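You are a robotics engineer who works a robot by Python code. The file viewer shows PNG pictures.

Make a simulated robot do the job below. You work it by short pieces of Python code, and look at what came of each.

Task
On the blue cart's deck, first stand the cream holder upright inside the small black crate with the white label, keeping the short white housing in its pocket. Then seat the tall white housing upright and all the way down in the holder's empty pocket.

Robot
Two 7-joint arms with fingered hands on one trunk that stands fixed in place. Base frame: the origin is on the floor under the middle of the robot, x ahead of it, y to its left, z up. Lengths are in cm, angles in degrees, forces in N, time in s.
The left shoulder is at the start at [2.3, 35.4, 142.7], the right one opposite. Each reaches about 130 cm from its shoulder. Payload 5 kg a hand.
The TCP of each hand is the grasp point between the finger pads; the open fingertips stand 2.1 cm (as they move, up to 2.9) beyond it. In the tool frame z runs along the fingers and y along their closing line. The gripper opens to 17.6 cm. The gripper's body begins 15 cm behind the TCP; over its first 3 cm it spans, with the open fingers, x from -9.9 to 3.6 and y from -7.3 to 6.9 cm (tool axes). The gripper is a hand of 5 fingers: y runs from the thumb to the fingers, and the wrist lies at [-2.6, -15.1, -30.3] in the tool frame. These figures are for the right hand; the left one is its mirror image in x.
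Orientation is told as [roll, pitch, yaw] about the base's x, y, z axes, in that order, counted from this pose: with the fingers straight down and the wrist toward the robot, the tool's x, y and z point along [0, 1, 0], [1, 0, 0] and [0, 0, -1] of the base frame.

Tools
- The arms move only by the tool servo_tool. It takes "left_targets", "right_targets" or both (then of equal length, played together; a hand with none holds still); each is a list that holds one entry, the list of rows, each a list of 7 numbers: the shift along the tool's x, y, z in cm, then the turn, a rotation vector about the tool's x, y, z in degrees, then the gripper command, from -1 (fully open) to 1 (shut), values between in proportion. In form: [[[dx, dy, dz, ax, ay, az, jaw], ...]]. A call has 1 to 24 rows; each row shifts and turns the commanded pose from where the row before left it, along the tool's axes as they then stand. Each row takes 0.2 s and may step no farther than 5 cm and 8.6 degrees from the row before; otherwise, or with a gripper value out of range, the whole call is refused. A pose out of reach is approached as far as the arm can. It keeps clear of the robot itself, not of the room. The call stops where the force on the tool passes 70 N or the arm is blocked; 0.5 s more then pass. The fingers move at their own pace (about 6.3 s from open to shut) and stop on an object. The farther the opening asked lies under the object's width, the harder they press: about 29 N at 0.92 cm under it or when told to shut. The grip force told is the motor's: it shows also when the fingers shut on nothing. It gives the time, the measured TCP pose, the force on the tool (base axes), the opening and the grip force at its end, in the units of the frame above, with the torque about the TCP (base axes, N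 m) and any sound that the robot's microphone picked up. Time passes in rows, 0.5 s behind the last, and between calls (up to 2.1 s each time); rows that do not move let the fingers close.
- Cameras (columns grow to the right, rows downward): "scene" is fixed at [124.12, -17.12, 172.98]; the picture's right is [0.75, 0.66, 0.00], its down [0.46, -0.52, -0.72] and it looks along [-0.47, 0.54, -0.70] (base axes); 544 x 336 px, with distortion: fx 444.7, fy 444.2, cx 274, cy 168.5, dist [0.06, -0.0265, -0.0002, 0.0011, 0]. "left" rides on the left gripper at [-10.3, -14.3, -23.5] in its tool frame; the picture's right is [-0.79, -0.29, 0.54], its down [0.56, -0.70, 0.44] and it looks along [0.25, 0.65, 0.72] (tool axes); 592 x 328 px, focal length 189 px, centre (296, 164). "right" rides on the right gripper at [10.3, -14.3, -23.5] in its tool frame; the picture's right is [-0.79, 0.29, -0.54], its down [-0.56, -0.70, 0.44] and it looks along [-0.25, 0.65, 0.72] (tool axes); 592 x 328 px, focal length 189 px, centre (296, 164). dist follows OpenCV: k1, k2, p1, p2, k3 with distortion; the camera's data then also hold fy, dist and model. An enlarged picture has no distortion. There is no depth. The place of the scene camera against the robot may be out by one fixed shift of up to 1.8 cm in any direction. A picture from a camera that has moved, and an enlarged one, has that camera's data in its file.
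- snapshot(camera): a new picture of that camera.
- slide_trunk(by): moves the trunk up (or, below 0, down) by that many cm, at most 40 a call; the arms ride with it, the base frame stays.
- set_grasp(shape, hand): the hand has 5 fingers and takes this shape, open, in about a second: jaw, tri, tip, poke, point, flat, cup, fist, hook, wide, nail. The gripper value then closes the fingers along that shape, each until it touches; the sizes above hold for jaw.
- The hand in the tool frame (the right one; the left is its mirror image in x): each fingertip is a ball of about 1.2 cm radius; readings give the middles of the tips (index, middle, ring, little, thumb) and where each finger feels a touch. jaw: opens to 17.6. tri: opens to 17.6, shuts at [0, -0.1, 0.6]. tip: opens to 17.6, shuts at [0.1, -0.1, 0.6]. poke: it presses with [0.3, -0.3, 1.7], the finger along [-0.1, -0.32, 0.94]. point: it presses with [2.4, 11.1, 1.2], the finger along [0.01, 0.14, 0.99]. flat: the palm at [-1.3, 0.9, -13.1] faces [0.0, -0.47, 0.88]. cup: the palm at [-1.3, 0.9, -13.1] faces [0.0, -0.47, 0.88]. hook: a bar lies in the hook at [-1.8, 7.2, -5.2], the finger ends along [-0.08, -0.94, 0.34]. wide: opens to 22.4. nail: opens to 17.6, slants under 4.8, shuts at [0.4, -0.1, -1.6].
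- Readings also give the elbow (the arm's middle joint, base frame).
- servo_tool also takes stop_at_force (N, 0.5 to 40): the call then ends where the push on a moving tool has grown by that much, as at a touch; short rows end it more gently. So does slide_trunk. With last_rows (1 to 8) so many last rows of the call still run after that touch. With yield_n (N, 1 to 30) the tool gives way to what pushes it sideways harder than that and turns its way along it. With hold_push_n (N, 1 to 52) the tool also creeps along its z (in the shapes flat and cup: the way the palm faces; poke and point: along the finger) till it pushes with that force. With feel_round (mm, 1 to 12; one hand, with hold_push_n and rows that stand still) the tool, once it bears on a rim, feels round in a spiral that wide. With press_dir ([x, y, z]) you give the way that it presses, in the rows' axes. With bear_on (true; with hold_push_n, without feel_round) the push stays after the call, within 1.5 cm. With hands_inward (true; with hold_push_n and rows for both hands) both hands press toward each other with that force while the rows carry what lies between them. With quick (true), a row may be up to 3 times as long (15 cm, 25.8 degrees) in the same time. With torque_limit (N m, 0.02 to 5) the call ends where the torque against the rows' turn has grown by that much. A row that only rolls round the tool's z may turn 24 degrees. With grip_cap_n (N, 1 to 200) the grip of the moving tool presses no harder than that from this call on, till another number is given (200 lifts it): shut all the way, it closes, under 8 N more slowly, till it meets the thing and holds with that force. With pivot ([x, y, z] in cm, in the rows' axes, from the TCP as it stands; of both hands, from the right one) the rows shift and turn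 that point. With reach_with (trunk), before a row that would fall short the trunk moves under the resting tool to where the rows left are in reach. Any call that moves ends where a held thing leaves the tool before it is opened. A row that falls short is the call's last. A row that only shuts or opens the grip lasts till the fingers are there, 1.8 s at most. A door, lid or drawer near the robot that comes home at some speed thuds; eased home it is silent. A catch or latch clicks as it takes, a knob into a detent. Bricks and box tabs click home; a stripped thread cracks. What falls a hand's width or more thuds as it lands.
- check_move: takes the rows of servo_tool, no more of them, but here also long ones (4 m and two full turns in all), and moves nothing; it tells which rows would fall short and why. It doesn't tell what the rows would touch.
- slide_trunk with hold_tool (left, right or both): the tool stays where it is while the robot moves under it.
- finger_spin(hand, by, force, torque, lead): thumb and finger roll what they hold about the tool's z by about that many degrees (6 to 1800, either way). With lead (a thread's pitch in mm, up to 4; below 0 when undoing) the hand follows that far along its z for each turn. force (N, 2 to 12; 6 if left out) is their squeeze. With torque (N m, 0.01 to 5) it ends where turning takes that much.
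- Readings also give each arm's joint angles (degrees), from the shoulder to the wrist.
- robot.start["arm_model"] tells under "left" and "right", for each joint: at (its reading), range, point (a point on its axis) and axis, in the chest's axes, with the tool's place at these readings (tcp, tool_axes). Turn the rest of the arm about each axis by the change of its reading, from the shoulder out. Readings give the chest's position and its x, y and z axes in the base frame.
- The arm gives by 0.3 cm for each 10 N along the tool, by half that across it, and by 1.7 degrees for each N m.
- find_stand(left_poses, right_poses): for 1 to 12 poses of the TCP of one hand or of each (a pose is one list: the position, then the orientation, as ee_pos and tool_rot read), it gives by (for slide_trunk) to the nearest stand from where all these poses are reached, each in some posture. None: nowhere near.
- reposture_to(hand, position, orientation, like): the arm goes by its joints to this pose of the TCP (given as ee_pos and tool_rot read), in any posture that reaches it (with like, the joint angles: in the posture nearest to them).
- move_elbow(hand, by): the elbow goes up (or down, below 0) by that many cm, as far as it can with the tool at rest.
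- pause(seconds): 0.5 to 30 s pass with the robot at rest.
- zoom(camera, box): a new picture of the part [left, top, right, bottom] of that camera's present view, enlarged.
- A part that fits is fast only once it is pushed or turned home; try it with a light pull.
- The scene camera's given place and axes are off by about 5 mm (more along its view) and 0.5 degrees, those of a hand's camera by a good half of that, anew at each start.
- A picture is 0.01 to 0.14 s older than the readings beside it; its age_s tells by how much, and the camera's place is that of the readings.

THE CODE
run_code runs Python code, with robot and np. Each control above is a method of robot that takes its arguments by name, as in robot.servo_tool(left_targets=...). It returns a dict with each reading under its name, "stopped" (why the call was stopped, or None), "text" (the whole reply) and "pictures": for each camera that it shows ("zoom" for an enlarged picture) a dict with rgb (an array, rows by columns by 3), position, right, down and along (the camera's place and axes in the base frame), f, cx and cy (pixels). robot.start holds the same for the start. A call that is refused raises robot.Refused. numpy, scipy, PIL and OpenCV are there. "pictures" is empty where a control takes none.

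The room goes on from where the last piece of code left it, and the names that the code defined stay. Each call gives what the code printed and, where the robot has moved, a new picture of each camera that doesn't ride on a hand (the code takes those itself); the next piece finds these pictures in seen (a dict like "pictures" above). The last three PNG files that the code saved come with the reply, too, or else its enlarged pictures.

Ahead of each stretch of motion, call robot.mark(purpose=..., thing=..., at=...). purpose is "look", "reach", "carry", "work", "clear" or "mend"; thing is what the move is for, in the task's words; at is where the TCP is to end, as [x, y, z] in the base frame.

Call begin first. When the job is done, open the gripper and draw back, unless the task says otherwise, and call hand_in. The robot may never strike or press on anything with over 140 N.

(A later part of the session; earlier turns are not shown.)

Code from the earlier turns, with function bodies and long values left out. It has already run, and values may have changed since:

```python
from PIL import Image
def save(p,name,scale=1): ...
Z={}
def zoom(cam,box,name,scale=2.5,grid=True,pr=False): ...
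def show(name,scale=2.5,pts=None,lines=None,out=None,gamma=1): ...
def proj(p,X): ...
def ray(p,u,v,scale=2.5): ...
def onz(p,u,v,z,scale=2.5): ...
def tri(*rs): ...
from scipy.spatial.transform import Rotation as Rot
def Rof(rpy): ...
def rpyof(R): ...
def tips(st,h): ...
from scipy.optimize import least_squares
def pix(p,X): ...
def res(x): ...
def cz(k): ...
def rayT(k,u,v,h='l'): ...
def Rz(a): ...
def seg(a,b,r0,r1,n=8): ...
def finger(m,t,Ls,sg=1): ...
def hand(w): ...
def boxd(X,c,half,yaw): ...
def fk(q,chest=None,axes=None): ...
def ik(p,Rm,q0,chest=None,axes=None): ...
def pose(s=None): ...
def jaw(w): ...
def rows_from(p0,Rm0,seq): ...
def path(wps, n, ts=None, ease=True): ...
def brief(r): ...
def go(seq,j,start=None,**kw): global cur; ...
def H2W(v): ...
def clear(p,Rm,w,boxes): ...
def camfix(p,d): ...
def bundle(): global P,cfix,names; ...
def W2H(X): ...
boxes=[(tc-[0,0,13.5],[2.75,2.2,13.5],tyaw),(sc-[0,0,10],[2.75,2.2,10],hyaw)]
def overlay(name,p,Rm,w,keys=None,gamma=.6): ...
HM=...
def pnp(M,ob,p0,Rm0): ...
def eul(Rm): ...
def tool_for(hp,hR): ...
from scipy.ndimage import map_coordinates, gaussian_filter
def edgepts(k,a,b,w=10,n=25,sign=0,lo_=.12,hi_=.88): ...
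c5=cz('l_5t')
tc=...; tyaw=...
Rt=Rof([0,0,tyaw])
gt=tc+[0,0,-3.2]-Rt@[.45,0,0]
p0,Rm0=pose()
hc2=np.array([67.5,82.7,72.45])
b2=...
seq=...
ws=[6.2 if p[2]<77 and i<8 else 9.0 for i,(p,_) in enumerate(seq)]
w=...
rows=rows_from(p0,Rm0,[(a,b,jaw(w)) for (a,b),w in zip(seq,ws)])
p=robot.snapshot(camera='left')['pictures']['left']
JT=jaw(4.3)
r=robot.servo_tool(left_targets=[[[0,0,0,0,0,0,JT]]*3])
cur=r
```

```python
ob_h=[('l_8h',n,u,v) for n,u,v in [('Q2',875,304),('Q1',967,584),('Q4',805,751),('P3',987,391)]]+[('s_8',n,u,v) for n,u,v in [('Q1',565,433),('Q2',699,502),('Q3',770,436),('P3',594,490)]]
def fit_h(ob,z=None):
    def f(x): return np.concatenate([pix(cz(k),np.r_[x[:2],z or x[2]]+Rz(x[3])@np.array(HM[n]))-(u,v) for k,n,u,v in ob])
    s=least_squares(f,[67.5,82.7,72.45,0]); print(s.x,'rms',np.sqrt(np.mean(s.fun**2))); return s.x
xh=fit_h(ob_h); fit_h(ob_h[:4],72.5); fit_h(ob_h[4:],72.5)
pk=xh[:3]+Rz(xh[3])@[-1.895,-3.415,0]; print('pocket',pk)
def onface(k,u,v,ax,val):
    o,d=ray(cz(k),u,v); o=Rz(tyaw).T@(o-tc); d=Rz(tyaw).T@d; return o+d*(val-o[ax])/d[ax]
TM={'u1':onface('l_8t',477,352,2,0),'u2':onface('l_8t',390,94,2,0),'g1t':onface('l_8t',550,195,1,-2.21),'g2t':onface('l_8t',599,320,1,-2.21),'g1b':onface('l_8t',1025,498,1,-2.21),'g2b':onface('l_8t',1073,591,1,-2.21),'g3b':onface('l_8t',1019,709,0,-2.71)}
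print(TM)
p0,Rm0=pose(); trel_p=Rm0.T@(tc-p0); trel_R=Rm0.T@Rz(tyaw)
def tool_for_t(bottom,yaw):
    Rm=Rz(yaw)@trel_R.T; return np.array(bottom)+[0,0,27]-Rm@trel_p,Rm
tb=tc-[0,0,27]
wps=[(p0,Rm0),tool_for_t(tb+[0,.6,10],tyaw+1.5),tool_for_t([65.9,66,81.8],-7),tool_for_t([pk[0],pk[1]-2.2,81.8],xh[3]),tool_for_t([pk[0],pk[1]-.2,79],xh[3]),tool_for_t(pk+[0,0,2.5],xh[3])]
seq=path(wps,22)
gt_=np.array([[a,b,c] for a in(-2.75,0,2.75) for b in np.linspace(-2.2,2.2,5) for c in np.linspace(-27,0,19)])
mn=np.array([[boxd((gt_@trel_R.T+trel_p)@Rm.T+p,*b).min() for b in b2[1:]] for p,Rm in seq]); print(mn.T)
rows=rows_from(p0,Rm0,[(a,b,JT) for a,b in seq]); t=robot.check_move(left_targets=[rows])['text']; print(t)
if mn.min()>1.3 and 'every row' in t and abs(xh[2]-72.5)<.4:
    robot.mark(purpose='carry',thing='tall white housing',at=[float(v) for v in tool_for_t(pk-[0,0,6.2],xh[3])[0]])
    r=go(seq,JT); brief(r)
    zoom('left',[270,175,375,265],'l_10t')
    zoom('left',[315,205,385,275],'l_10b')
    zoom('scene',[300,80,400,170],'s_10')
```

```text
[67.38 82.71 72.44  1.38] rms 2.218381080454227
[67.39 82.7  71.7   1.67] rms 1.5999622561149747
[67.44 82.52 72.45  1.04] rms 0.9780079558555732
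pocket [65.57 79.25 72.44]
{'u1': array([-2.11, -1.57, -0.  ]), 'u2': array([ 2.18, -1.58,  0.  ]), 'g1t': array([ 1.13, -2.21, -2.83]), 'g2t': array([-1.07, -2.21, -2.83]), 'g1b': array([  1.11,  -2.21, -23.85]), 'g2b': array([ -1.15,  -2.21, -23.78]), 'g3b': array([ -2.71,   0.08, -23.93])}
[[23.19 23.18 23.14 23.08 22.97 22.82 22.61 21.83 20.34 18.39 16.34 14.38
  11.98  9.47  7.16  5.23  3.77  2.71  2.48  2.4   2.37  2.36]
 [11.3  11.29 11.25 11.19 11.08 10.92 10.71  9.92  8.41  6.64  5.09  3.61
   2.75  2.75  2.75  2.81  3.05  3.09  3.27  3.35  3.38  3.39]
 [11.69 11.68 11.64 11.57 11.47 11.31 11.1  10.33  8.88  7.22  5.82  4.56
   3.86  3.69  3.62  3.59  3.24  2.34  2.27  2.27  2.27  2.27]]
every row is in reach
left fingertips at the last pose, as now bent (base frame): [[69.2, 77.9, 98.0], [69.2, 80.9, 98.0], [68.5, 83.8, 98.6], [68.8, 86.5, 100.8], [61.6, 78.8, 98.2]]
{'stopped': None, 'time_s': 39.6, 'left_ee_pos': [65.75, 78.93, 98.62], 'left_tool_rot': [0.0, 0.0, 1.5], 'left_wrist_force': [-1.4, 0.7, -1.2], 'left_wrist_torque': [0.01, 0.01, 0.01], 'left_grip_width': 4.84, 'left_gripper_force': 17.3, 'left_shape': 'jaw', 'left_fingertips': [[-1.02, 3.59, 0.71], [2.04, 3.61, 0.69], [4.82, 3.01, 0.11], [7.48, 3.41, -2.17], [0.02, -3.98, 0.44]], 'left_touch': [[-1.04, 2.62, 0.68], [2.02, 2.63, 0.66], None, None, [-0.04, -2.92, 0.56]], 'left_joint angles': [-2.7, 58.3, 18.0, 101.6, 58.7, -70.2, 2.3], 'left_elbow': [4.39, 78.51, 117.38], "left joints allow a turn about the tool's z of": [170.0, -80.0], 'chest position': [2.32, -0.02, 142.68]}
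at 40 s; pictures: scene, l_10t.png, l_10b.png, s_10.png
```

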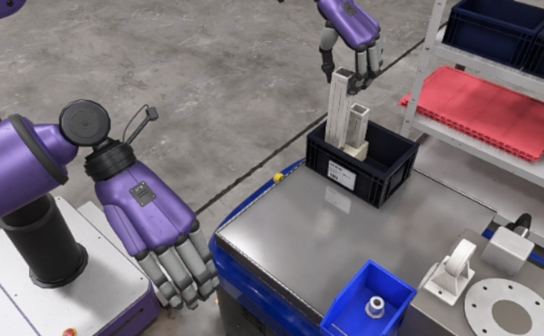

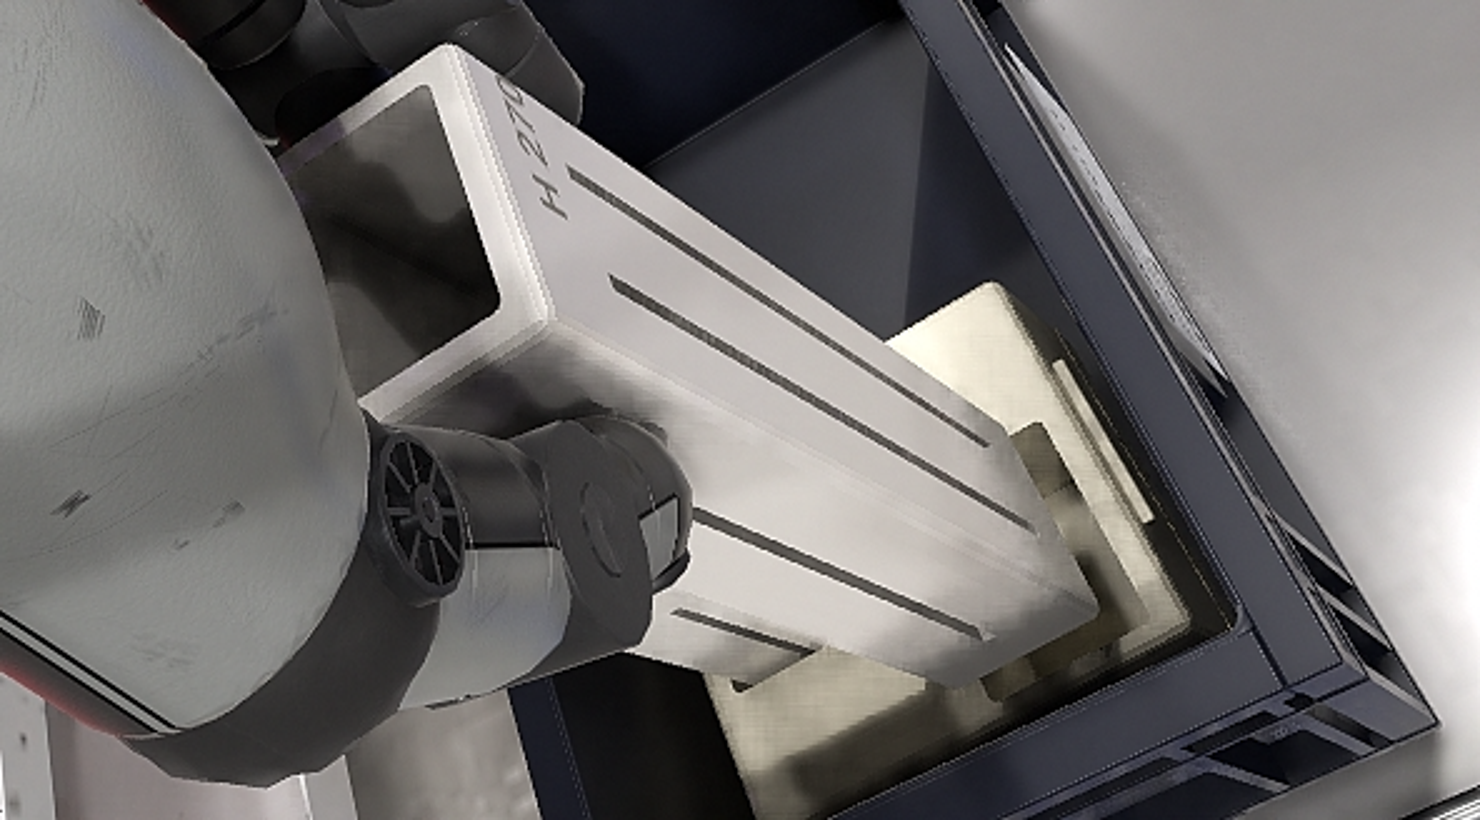

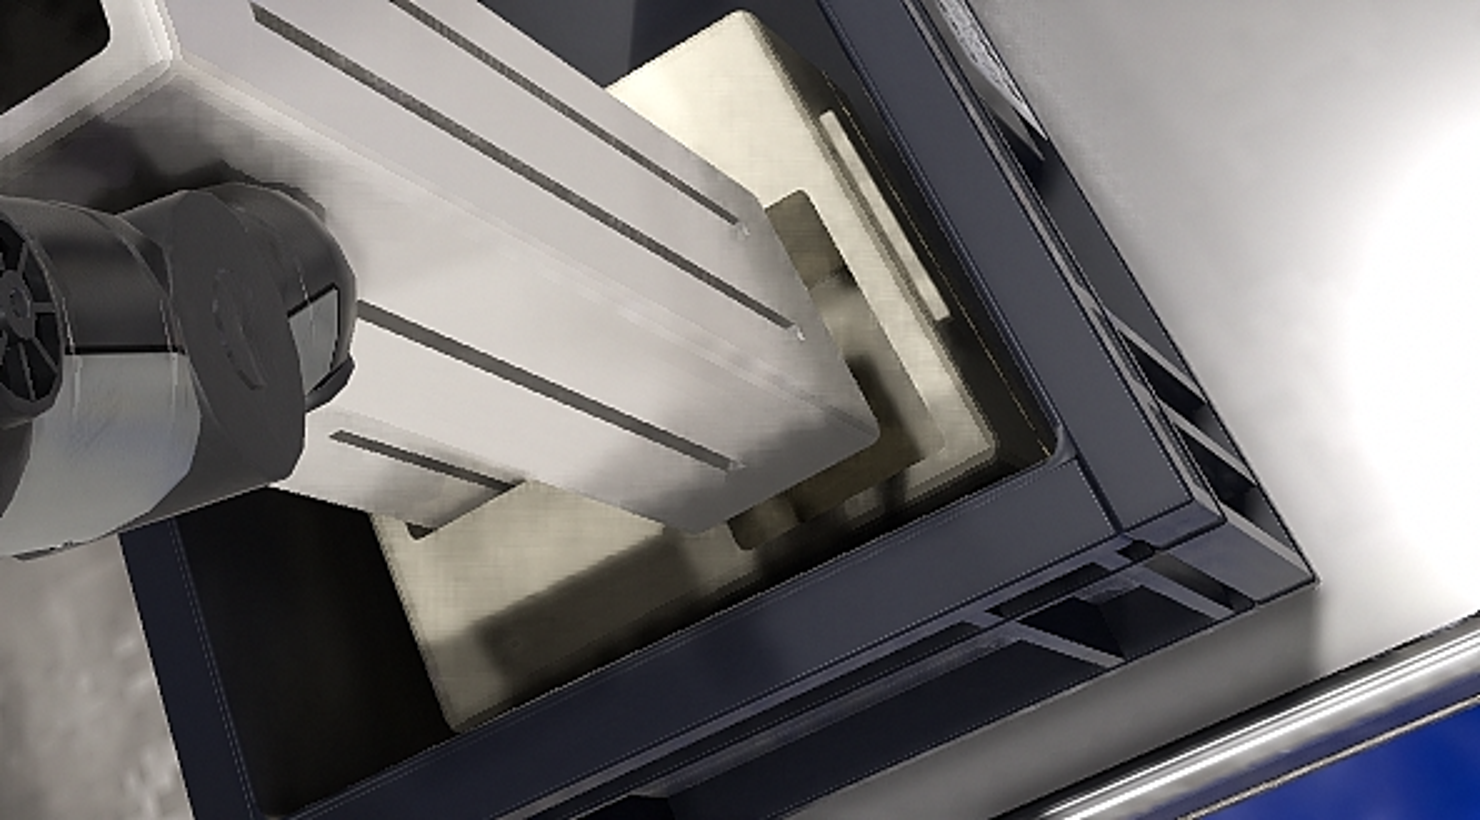

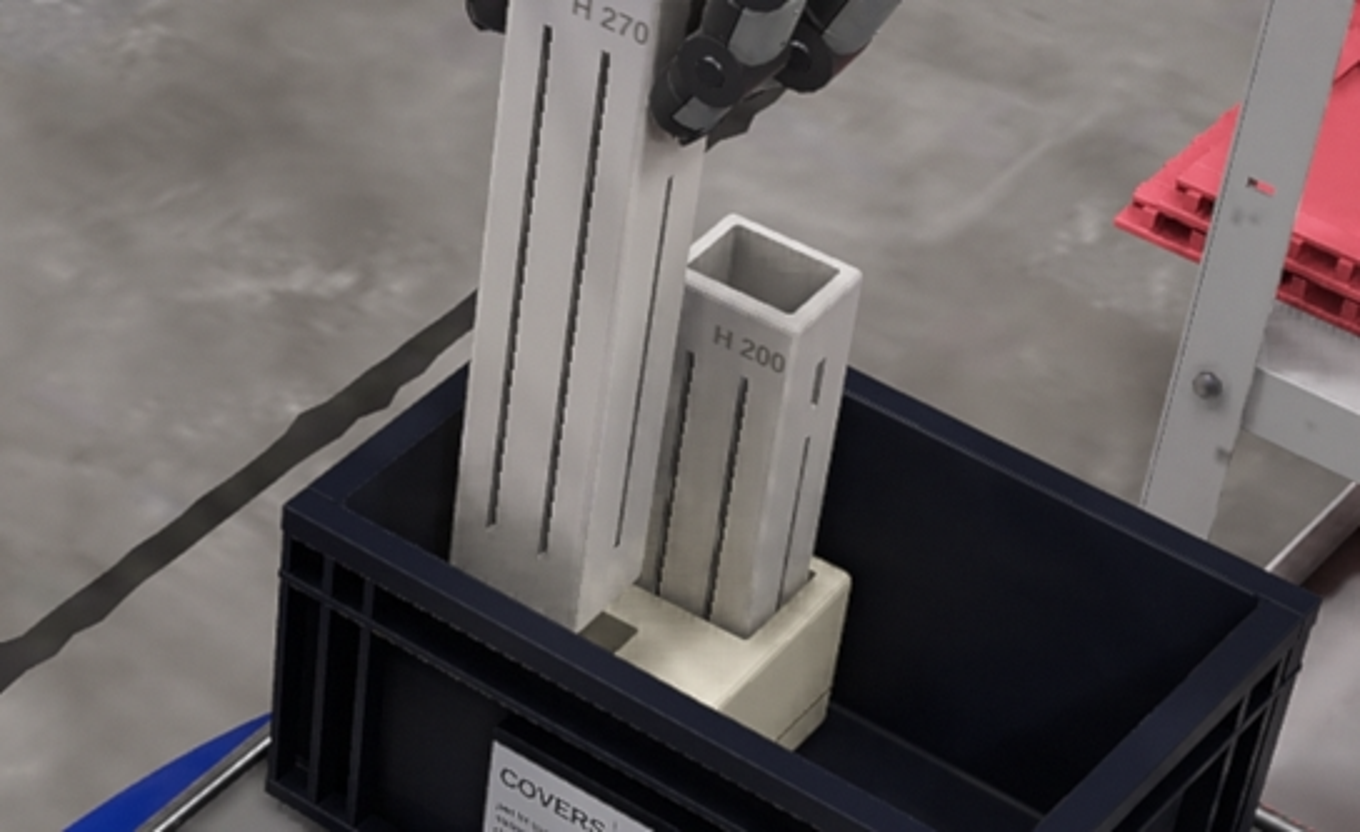

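```python
p0,Rm0=pose()
top=p0+Rm0@trel_p; bot=top+Rm0@trel_R@[0,0,-27]; print('pred bottom',bot,eul(Rm0@trel_R))
ref=[Rz(tyaw).T@(onz(cz('l_8t'),u,v,64.51+.15)-tb) for u,v in[(1032,467),(1147,682),(985,767)]]; print(ref)
c=cz('l_10b')
B=[onz(c,u,v,bot[2]+.15) for u,v in[(757,195),(884,438),(698,535)]]; print(B,(B[0]+B[2])/2,[b-Rz(1.5)@q for b,q in zip(B,ref)])
print('yaw',np.degrees(np.arctan2(*(B[0]-B[1])[[1,0]])),np.degrees(np.arctan2(*(B[2]-B[1])[[1,0]]))-90)
Q=[onz(c,u,v,72.45) for u,v in[(803,187),(948,447),(742,553)]]; print(Q,(Q[0]+Q[2])/2)
ob2=[('l_10b',n,u,v) for n,u,v in[('P2',803,187),('P1',948,447),('P4',742,553),('Q4',411,542)]]
fit_h(ob2,72.45); xh=fit_h(ob_h+ob2)
TM['g4b']=onface('s_tall',675,710,0,2.71); TM['sg1b']=onface('s_tall',592,713,1,-2.21); TM['sg2b']=onface('s_tall',554,668,1,-2.21);TM['sg1t']=onface('s_tall',607,249,1,-2.21); TM['sg2t']=onface('s_tall',566,209,1,-2.21)
obt=[('l_10t',n,u,v) for n,u,v in[('u1',503,309),('u2',428,80),('g1t',568,169),('g2t',611,279)]]+[('l_10b',n,u,v) for n,u,v in[('g1b',747,229),('g2b',801,333),('g3b',742,469)]]+[('s_10',n,u,v) for n,u,v in[('sg2b',490,527),('sg1b',542,554),('g4b',617,547),('sg2t',548,26),('sg1t',606,52)]]
tp,tR=pnp(TM,obt,top,Rm0@trel_R); print(tp,eul(tR),'bottom',tp+tR@[0,0,-27])
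print('pocket',xh[:3]+Rz(xh[3])@[-1.895,-3.415,0])
```

```text
pred bottom [65.63 79.34 74.68] [ 0.   -0.1   1.42]
[array([ 2.7 , -2.11,  0.15]), array([-2.7 , -2.12,  0.15]), array([-2.72,  2.14,  0.15])]
[array([68.16, 77.42, 74.83]), array([62.86, 77.32, 74.83]), array([62.74, 81.61, 74.83])] [65.45 79.51 74.83] [array([65.41, 79.46, 74.68]), array([65.5 , 79.51, 74.68]), array([65.51, 79.53, 74.68])]
yaw 1.0400610508874526 1.6508634589026485
[array([68.68, 76.89, 72.45]), array([62.76, 76.7 , 72.45]), array([62.62, 81.57, 72.45])] [65.65 79.23 72.45]
[67.44 82.71 72.43  1.69] rms 1.3955571913239206
[67.41 82.7  72.46  1.72] rms 2.1257973363091494
rms 2.0453761765121627
[ 65.68  79.46 101.77] [0.01 0.54 1.67] bottom [65.42 79.45 74.78]
pocket [65.62 79.23 72.46]
at 40 s; pictures: none, as the robot has not moved
```

```python
p0,Rm0=pose()
b0=np.array([65.45,79.48,74.75]); dR=Rot.from_euler('y',-.4,degrees=True).as_matrix()
def at(z,f):
    b=np.r_[b0[:2]+f*(np.array([65.63,79.23])-b0[:2]),z]; d=Rot.from_euler('y',-.4*f,degrees=True).as_matrix()
    return b+d@(p0-b0),d@Rm0
zs=[74.45,74.05,73.6,73.2,72.85,72.5,72.2,71.85,71.4,70.9,70.4,69.9,69.4,68.9,68.4,67.9,67.45,67.05,66.75,66.5,66.3,66.1,65.95,65.8]
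seq=[at(z,min(1,(i+1)/3)) for i,z in enumerate(zs)]
robot.mark(purpose='work',thing='tall white housing',at=[float(v) for v in at(66.25,1)[0]])
r=go(seq,JT,stop_at_force=7); brief(r); print('foot z',b0[2]+pose()[0][2]-p0[2])
zoom('left',[270,175,375,265],'l_11t')
zoom('scene',[300,70,400,170],'s_11')
```

```text
{'stopped': "stopped in row 9 (left hand): the force on the tool changed by as much as was asked; the commanded pose now lies on the row's line, as far along as the tool got", 'time_s': 42.0, 'left_ee_pos': [65.79, 78.74, 96.42], 'left_tool_rot': [0.1, -0.6, 1.6], 'left_wrist_force': [-1.0, -0.1, -0.5], 'left_wrist_torque': [0.0, -0.03, 0.02], 'left_grip_width': 4.85, 'left_gripper_force': 19.0, 'left_shape': 'jaw', 'left_fingertips': [[-1.19, 3.49, 0.71], [1.88, 3.58, 0.75], [4.82, 3.01, 0.11], [7.48, 3.41, -2.17], [0.13, -3.98, 0.53]], 'left_touch': [[-1.02, 2.64, 0.78], [1.94, 2.55, 0.71], None, None, [-0.03, -2.91, 0.49]], 'left_joint angles': [-3.7, 56.9, 17.5, 101.2, 57.5, -68.0, 1.7], 'left_elbow': [3.8, 77.82, 116.01], "left joints allow a turn about the tool's z of": [170.0, -90.0], 'chest position': [2.3, -0.05, 142.67]}
foot z 72.55000000000001
at 42 s; pictures: scene, l_11t.png, s_11.png
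```

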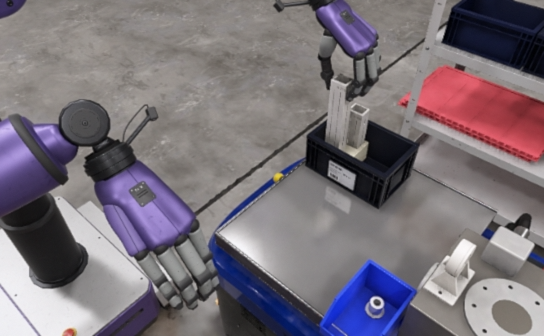

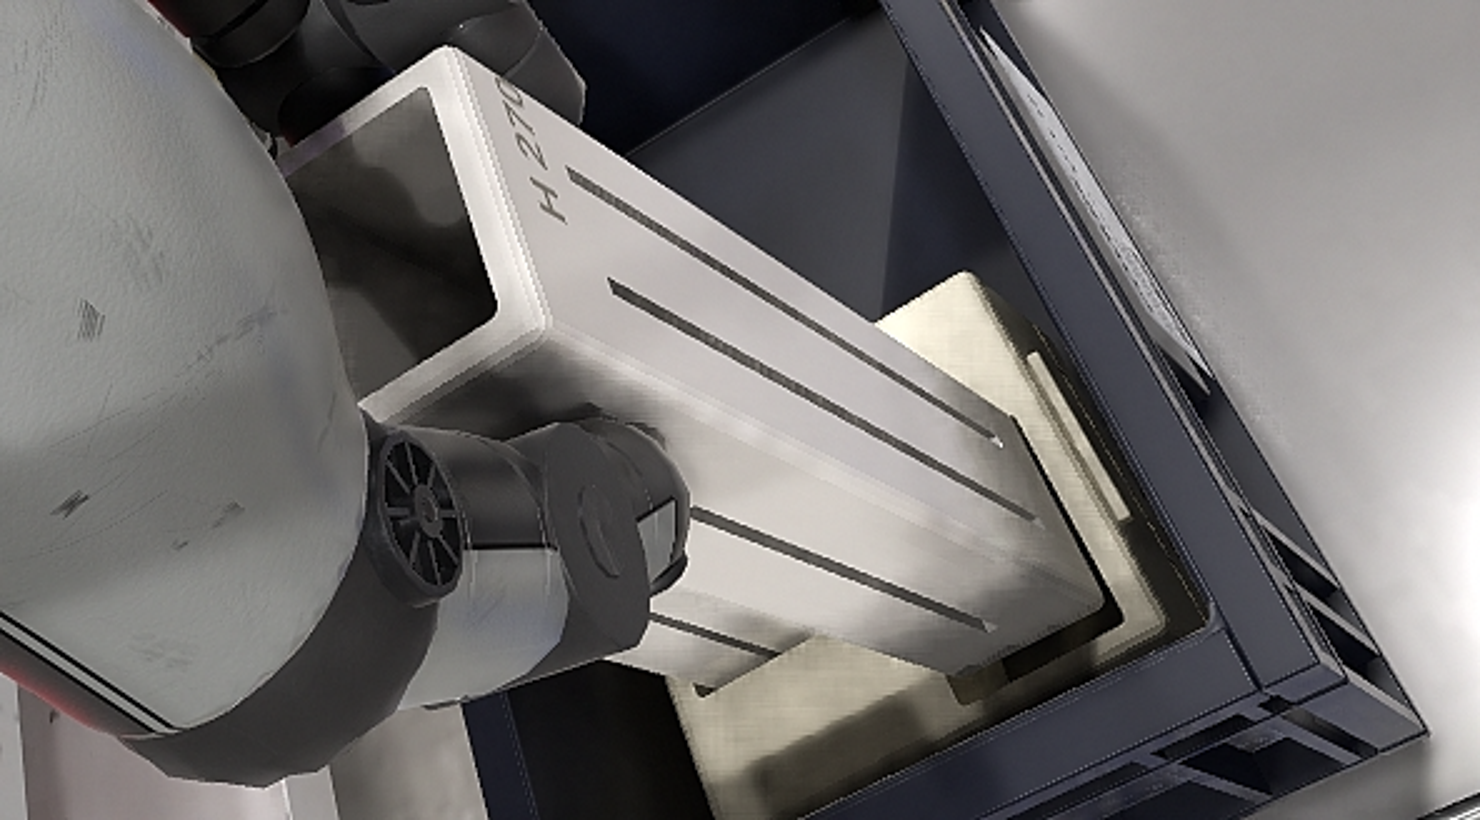

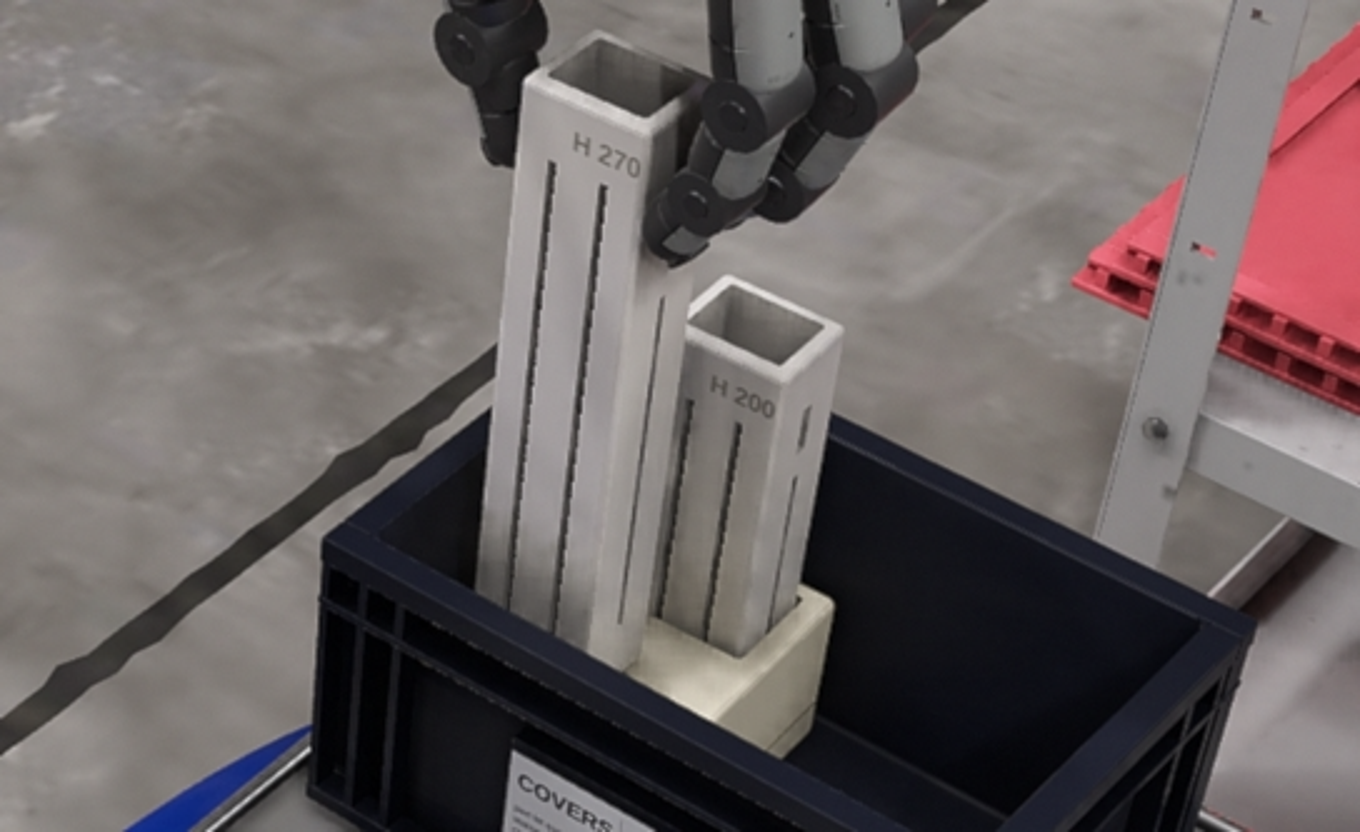

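```python
st11=dict(cur)
zoom('left',[315,205,385,275],'l_11b')
a=Z['l_11b']['rgb']; a=(255*(a/255.)**.6).astype(np.uint8)
Image.fromarray(a[60:240,240:420]).resize((900,900),Image.BICUBIC).save('crop.png')
zoom('scene',[325,125,370,165],'s_11b')
```

```text
at 42 s; pictures: l_11b.png, crop.png, s_11b.png
```

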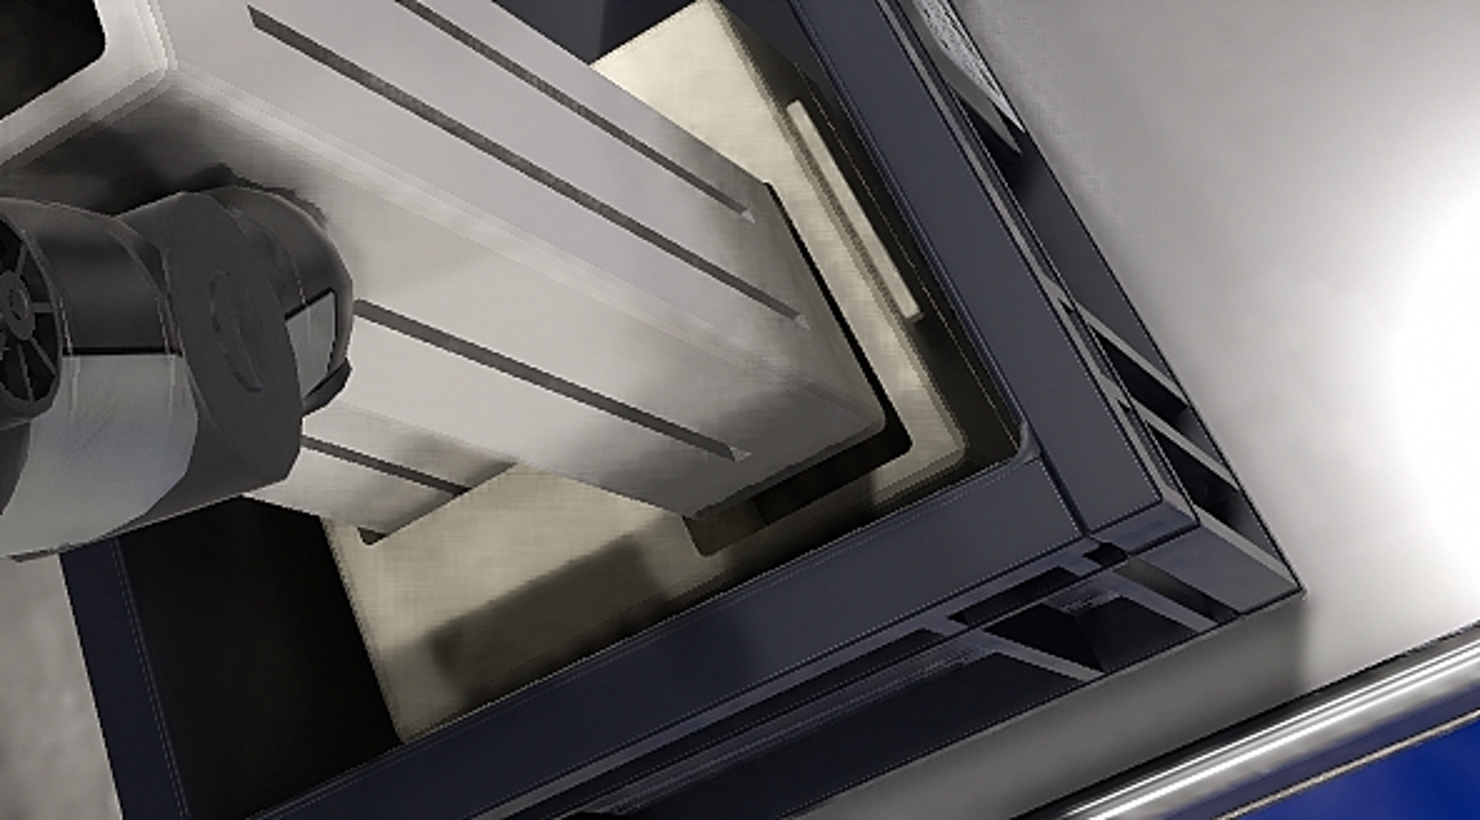

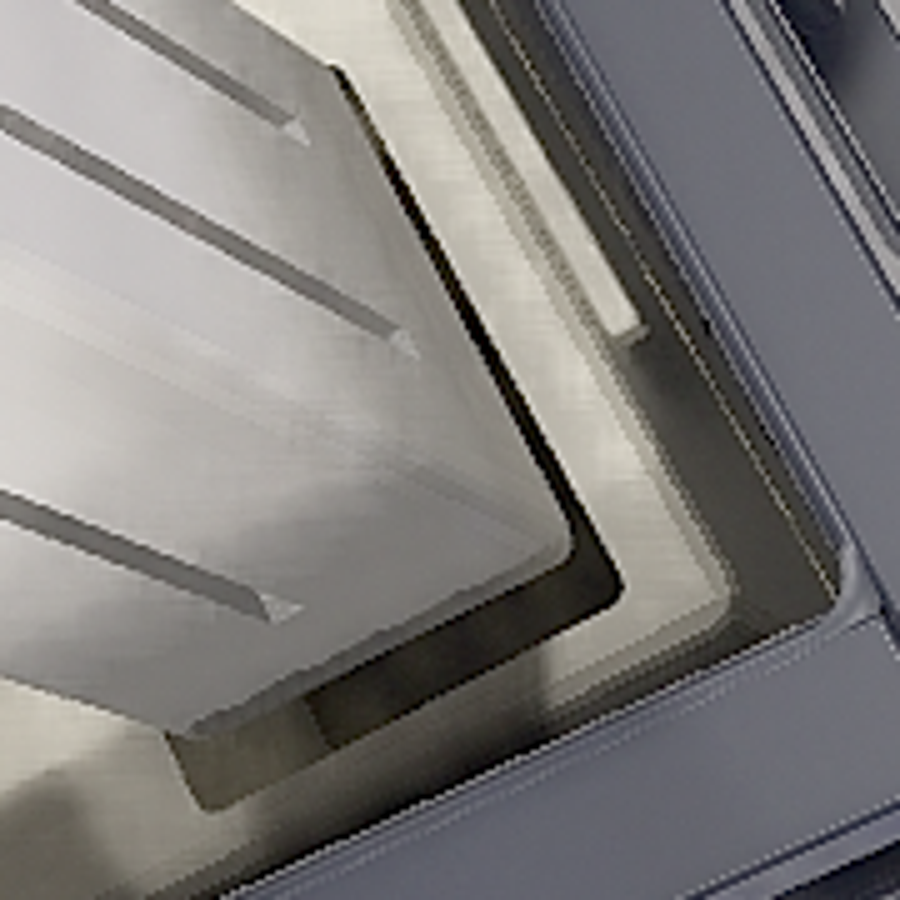

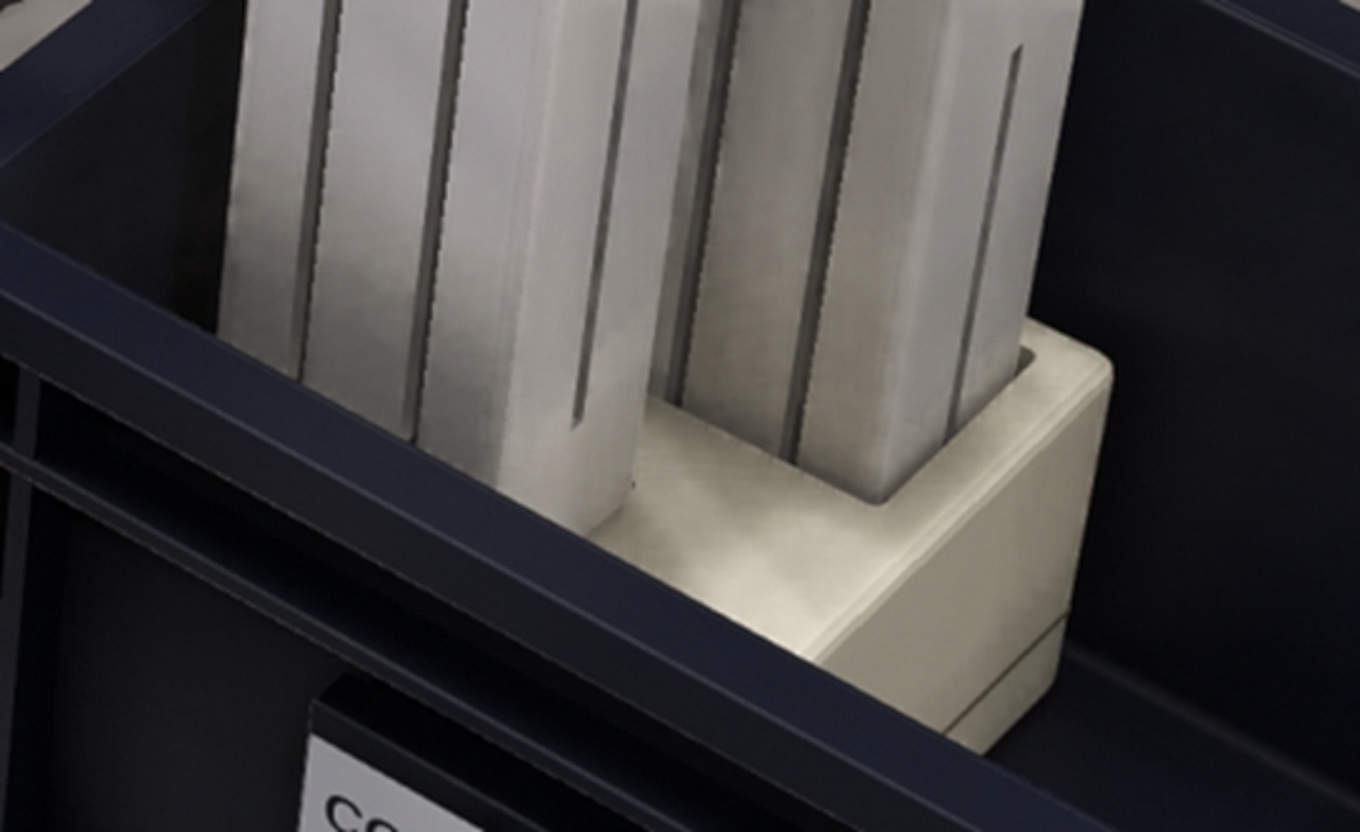

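```python
c=cz('l_11b')
def cr(u,v): return (240+u/5)*2.5,(60+v/5)*2.5
B=[onz(c,*cr(u,v),72.45+.15) for u,v in[(328,68),(582,551),(188,745)]]; print(B,(B[0]+B[2])/2,[b-Rz(1.6)@q for b,q in zip(B,ref)])
print('yaw',np.degrees(np.arctan2(*(B[0]-B[1])[[1,0]])),np.degrees(np.arctan2(*(B[2]-B[1])[[1,0]]))-90)
ob3=[('l_11b',n,*q) for n,q in[('P2',cr(338,60)),('P1',cr(630,598)),('P4',cr(208,816)),('Q4',(366,547))]]
x3=fit_h(ob3,72.45); pk=np.r_[x3[:2],72.45]+Rz(x3[3])@[-1.895,-3.415,0]; print('pocket',pk)
obt=[('l_11t',n,u,v) for n,u,v in[('u1',501,313),('u2',427,83),('g1t',568,172),('g2t',610,283)]]+[('l_11b',n,u,v) for n,u,v in[('g1b',753,218),('g2b',808,323),('g3b',748,456)]]+[('s_11',n,u,v) for n,u,v in[('g4b',621,624),('sg2t',553,162),('sg1t',604,186)]]+[('s_11b','g4b',576,426)]
p0,Rm0=pose()
tp,tR=pnp(TM,obt,p0+Rm0@trel_p,Rm0@trel_R); print(tp,eul(tR),'bottom',tp+tR@[0,0,-27])
print('commanded was',seq[5][0],rpyof(seq[5][1]))
```

```text
[array([68.66, 76.96, 72.6 ]), array([63.37, 76.85, 72.6 ]), array([63.33, 81.33, 72.6 ])] [66.   79.15 72.6 ] [array([65.91, 79.  , 72.45]), array([66.01, 79.05, 72.45]), array([66.11, 79.27, 72.45])]
yaw 1.2285129881810746 0.4864918212971219
[67.5  82.65 72.45  1.84] rms 0.4477133554571859
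pocket [65.72 79.18 72.45]
rms 1.3464692418324922
[65.72 79.26 99.45] [-0.61 -0.53  1.11] bottom [65.97 78.97 72.45]
commanded was [65.76 78.68 96.37] [-0.01 -0.4   1.5 ]
at 42 s; pictures: none, as the robot has not moved
```

```python
p0,Rm0=pose()
robot.mark(purpose='mend',thing='tall white housing',at=[float(v) for v in p0+[-.17,0,.12]])
dR=Rot.from_euler('xyz',[.25,.5,.35],degrees=True).as_matrix()
r=go([(p0+[-.04,0,.15],Rm0),(p0+[-.17,0,.12],dR@Rm0)],JT); brief(r)
zoom('left',[315,205,385,275],'l_12b')
a=Z['l_12b']['rgb']; a=(255*(a/255.)**.6).astype(np.uint8)
Image.fromarray(a[60:240,240:420]).resize((900,900),Image.BICUBIC).save('crop.png')
zoom('scene',[325,125,370,165],'s_12b')
```

```text
{'stopped': None, 'time_s': 42.7, 'left_ee_pos': [65.54, 78.51, 96.53], 'left_tool_rot': [0.1, 0.3, 2.1], 'left_wrist_force': [-1.0, -0.6, -2.3], 'left_wrist_torque': [0.02, 0.04, 0.03], 'left_grip_width': 4.85, 'left_gripper_force': 18.5, 'left_shape': 'jaw', 'left_fingertips': [[-1.02, 3.58, 0.73], [1.88, 3.58, 0.75], [4.82, 3.01, 0.11], [7.48, 3.41, -2.17], [0.03, -4.02, 0.46]], 'left_touch': [[-1.01, 2.63, 0.69], [1.88, 2.59, 0.73], None, None, [0.01, -2.88, 0.47]], 'left_joint angles': [-3.4, 57.2, 17.1, 101.5, 57.1, -69.0, 2.9], 'left_elbow': [4.05, 78.11, 116.4], "left joints allow a turn about the tool's z of": [170.0, -160.0], 'chest position': [2.36, -0.03, 142.67]}
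at 43 s; pictures: scene, l_12b.png, crop.png, s_12b.png
```

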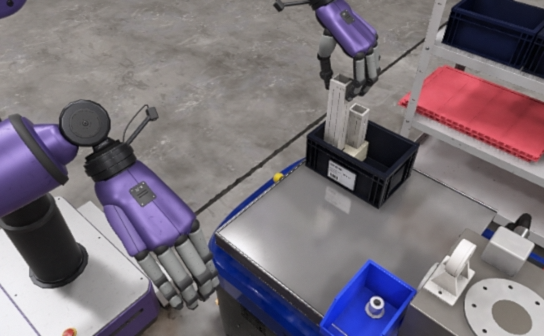

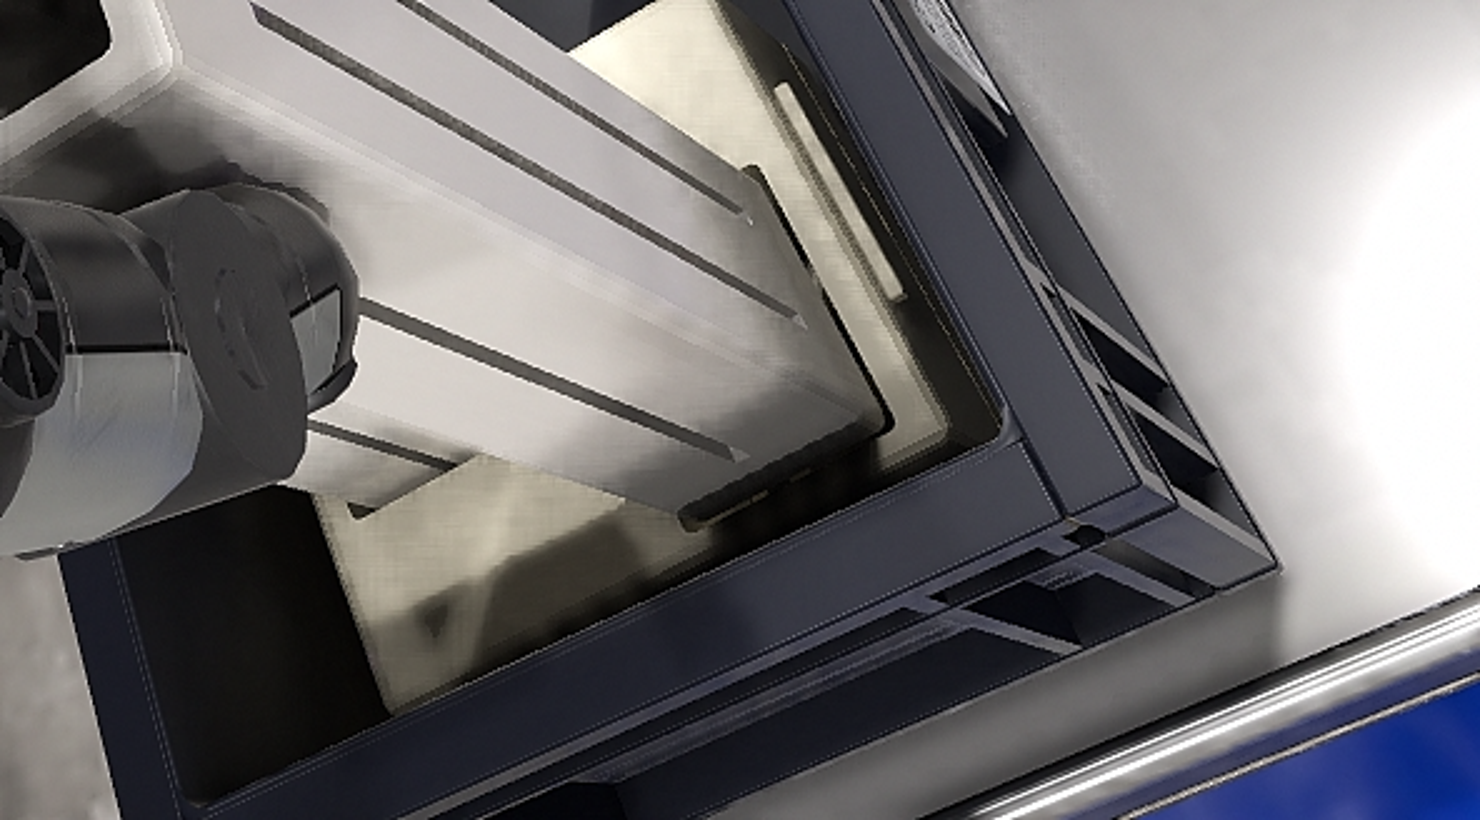

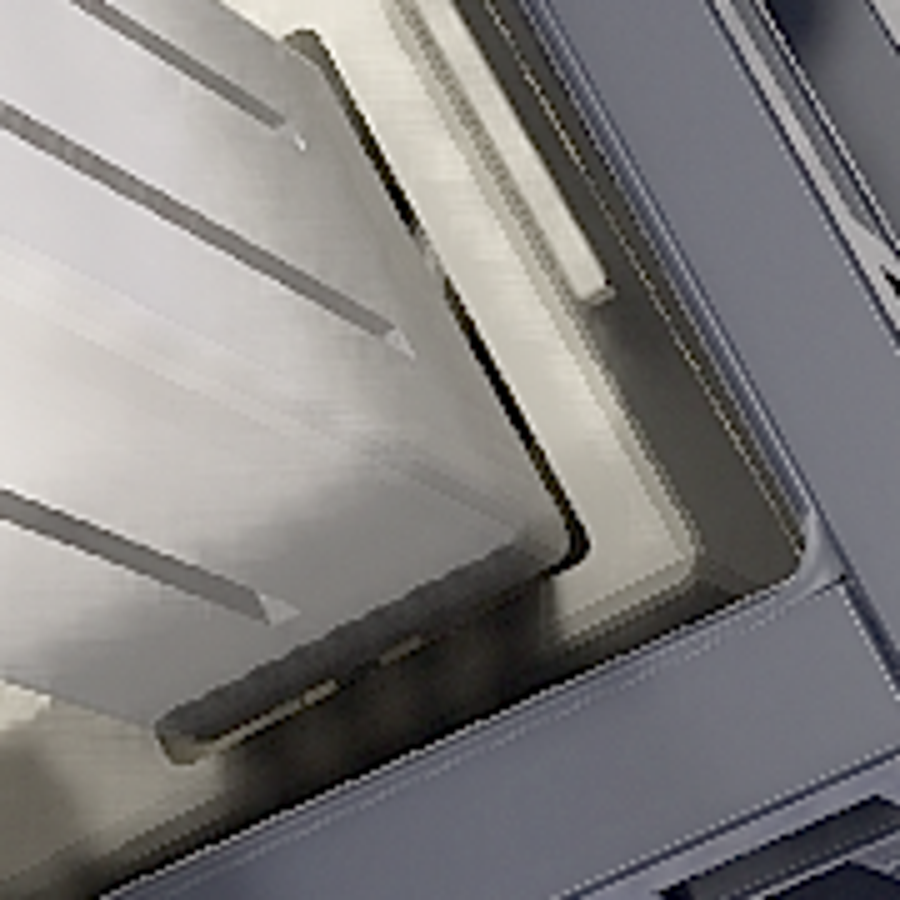

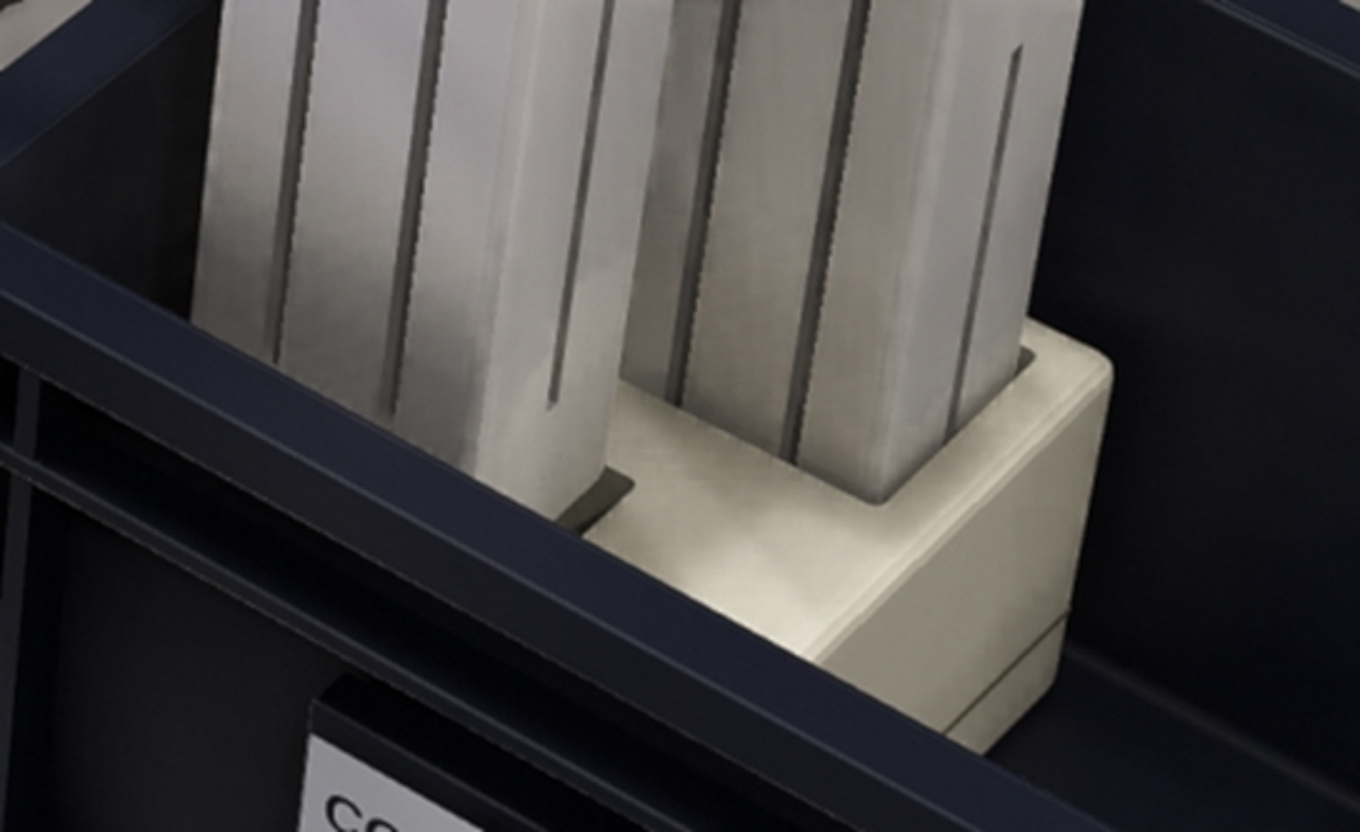

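```python
p0,Rm0=pose(); pz=p0[2]
robot.mark(purpose='work',thing='tall white housing',at=[float(v) for v in p0+[.08,.12,-6.3]])
dz=[.05,.2,.4,.65,1,1.45,1.9,2.4,2.9,3.4,3.9,4.4,4.85,5.25,5.6,5.9,6.15,6.35,6.55,6.7,6.85,7.0,7.15]
r=go([(p0+[.08,.12,-d],Rm0) for d in dz],JT,stop_at_force=8); brief(r); print('went',pz-pose()[0][2])
zoom('left',[260,165,385,275],'l_13')
zoom('scene',[300,75,400,175],'s_13')
```

```text
{'stopped': "stopped in row 22 (left hand): the force on the tool changed by as much as was asked; the commanded pose now lies on the row's line, as far along as the tool got", 'time_s': 47.5, 'left_ee_pos': [65.65, 78.81, 90.3], 'left_tool_rot': [0.3, 0.0, 2.0], 'left_wrist_force': [-0.6, 0.4, -0.1], 'left_wrist_torque': [0.05, -0.1, 0.0], 'left_grip_width': 4.87, 'left_gripper_force': 18.4, 'left_shape': 'jaw', 'left_fingertips': [[-1.02, 3.58, 0.73], [1.88, 3.58, 0.75], [4.82, 3.01, 0.11], [7.48, 3.41, -2.17], [0.03, -4.02, 0.46]], 'left_touch': [[-0.94, 2.65, 0.73], [1.88, 2.62, 0.65], None, None, [0.02, -2.91, 0.51]], 'left_joint angles': [-4.4, 54.4, 14.5, 98.5, 54.7, -63.8, 0.6], 'left_elbow': [3.32, 76.46, 114.29], "left joints allow a turn about the tool's z of": [160.0, -220.0], 'chest position': [2.3, -0.04, 142.67]}
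went 6.230000000000004
at 48 s; pictures: scene, l_13.png, s_13.png
```

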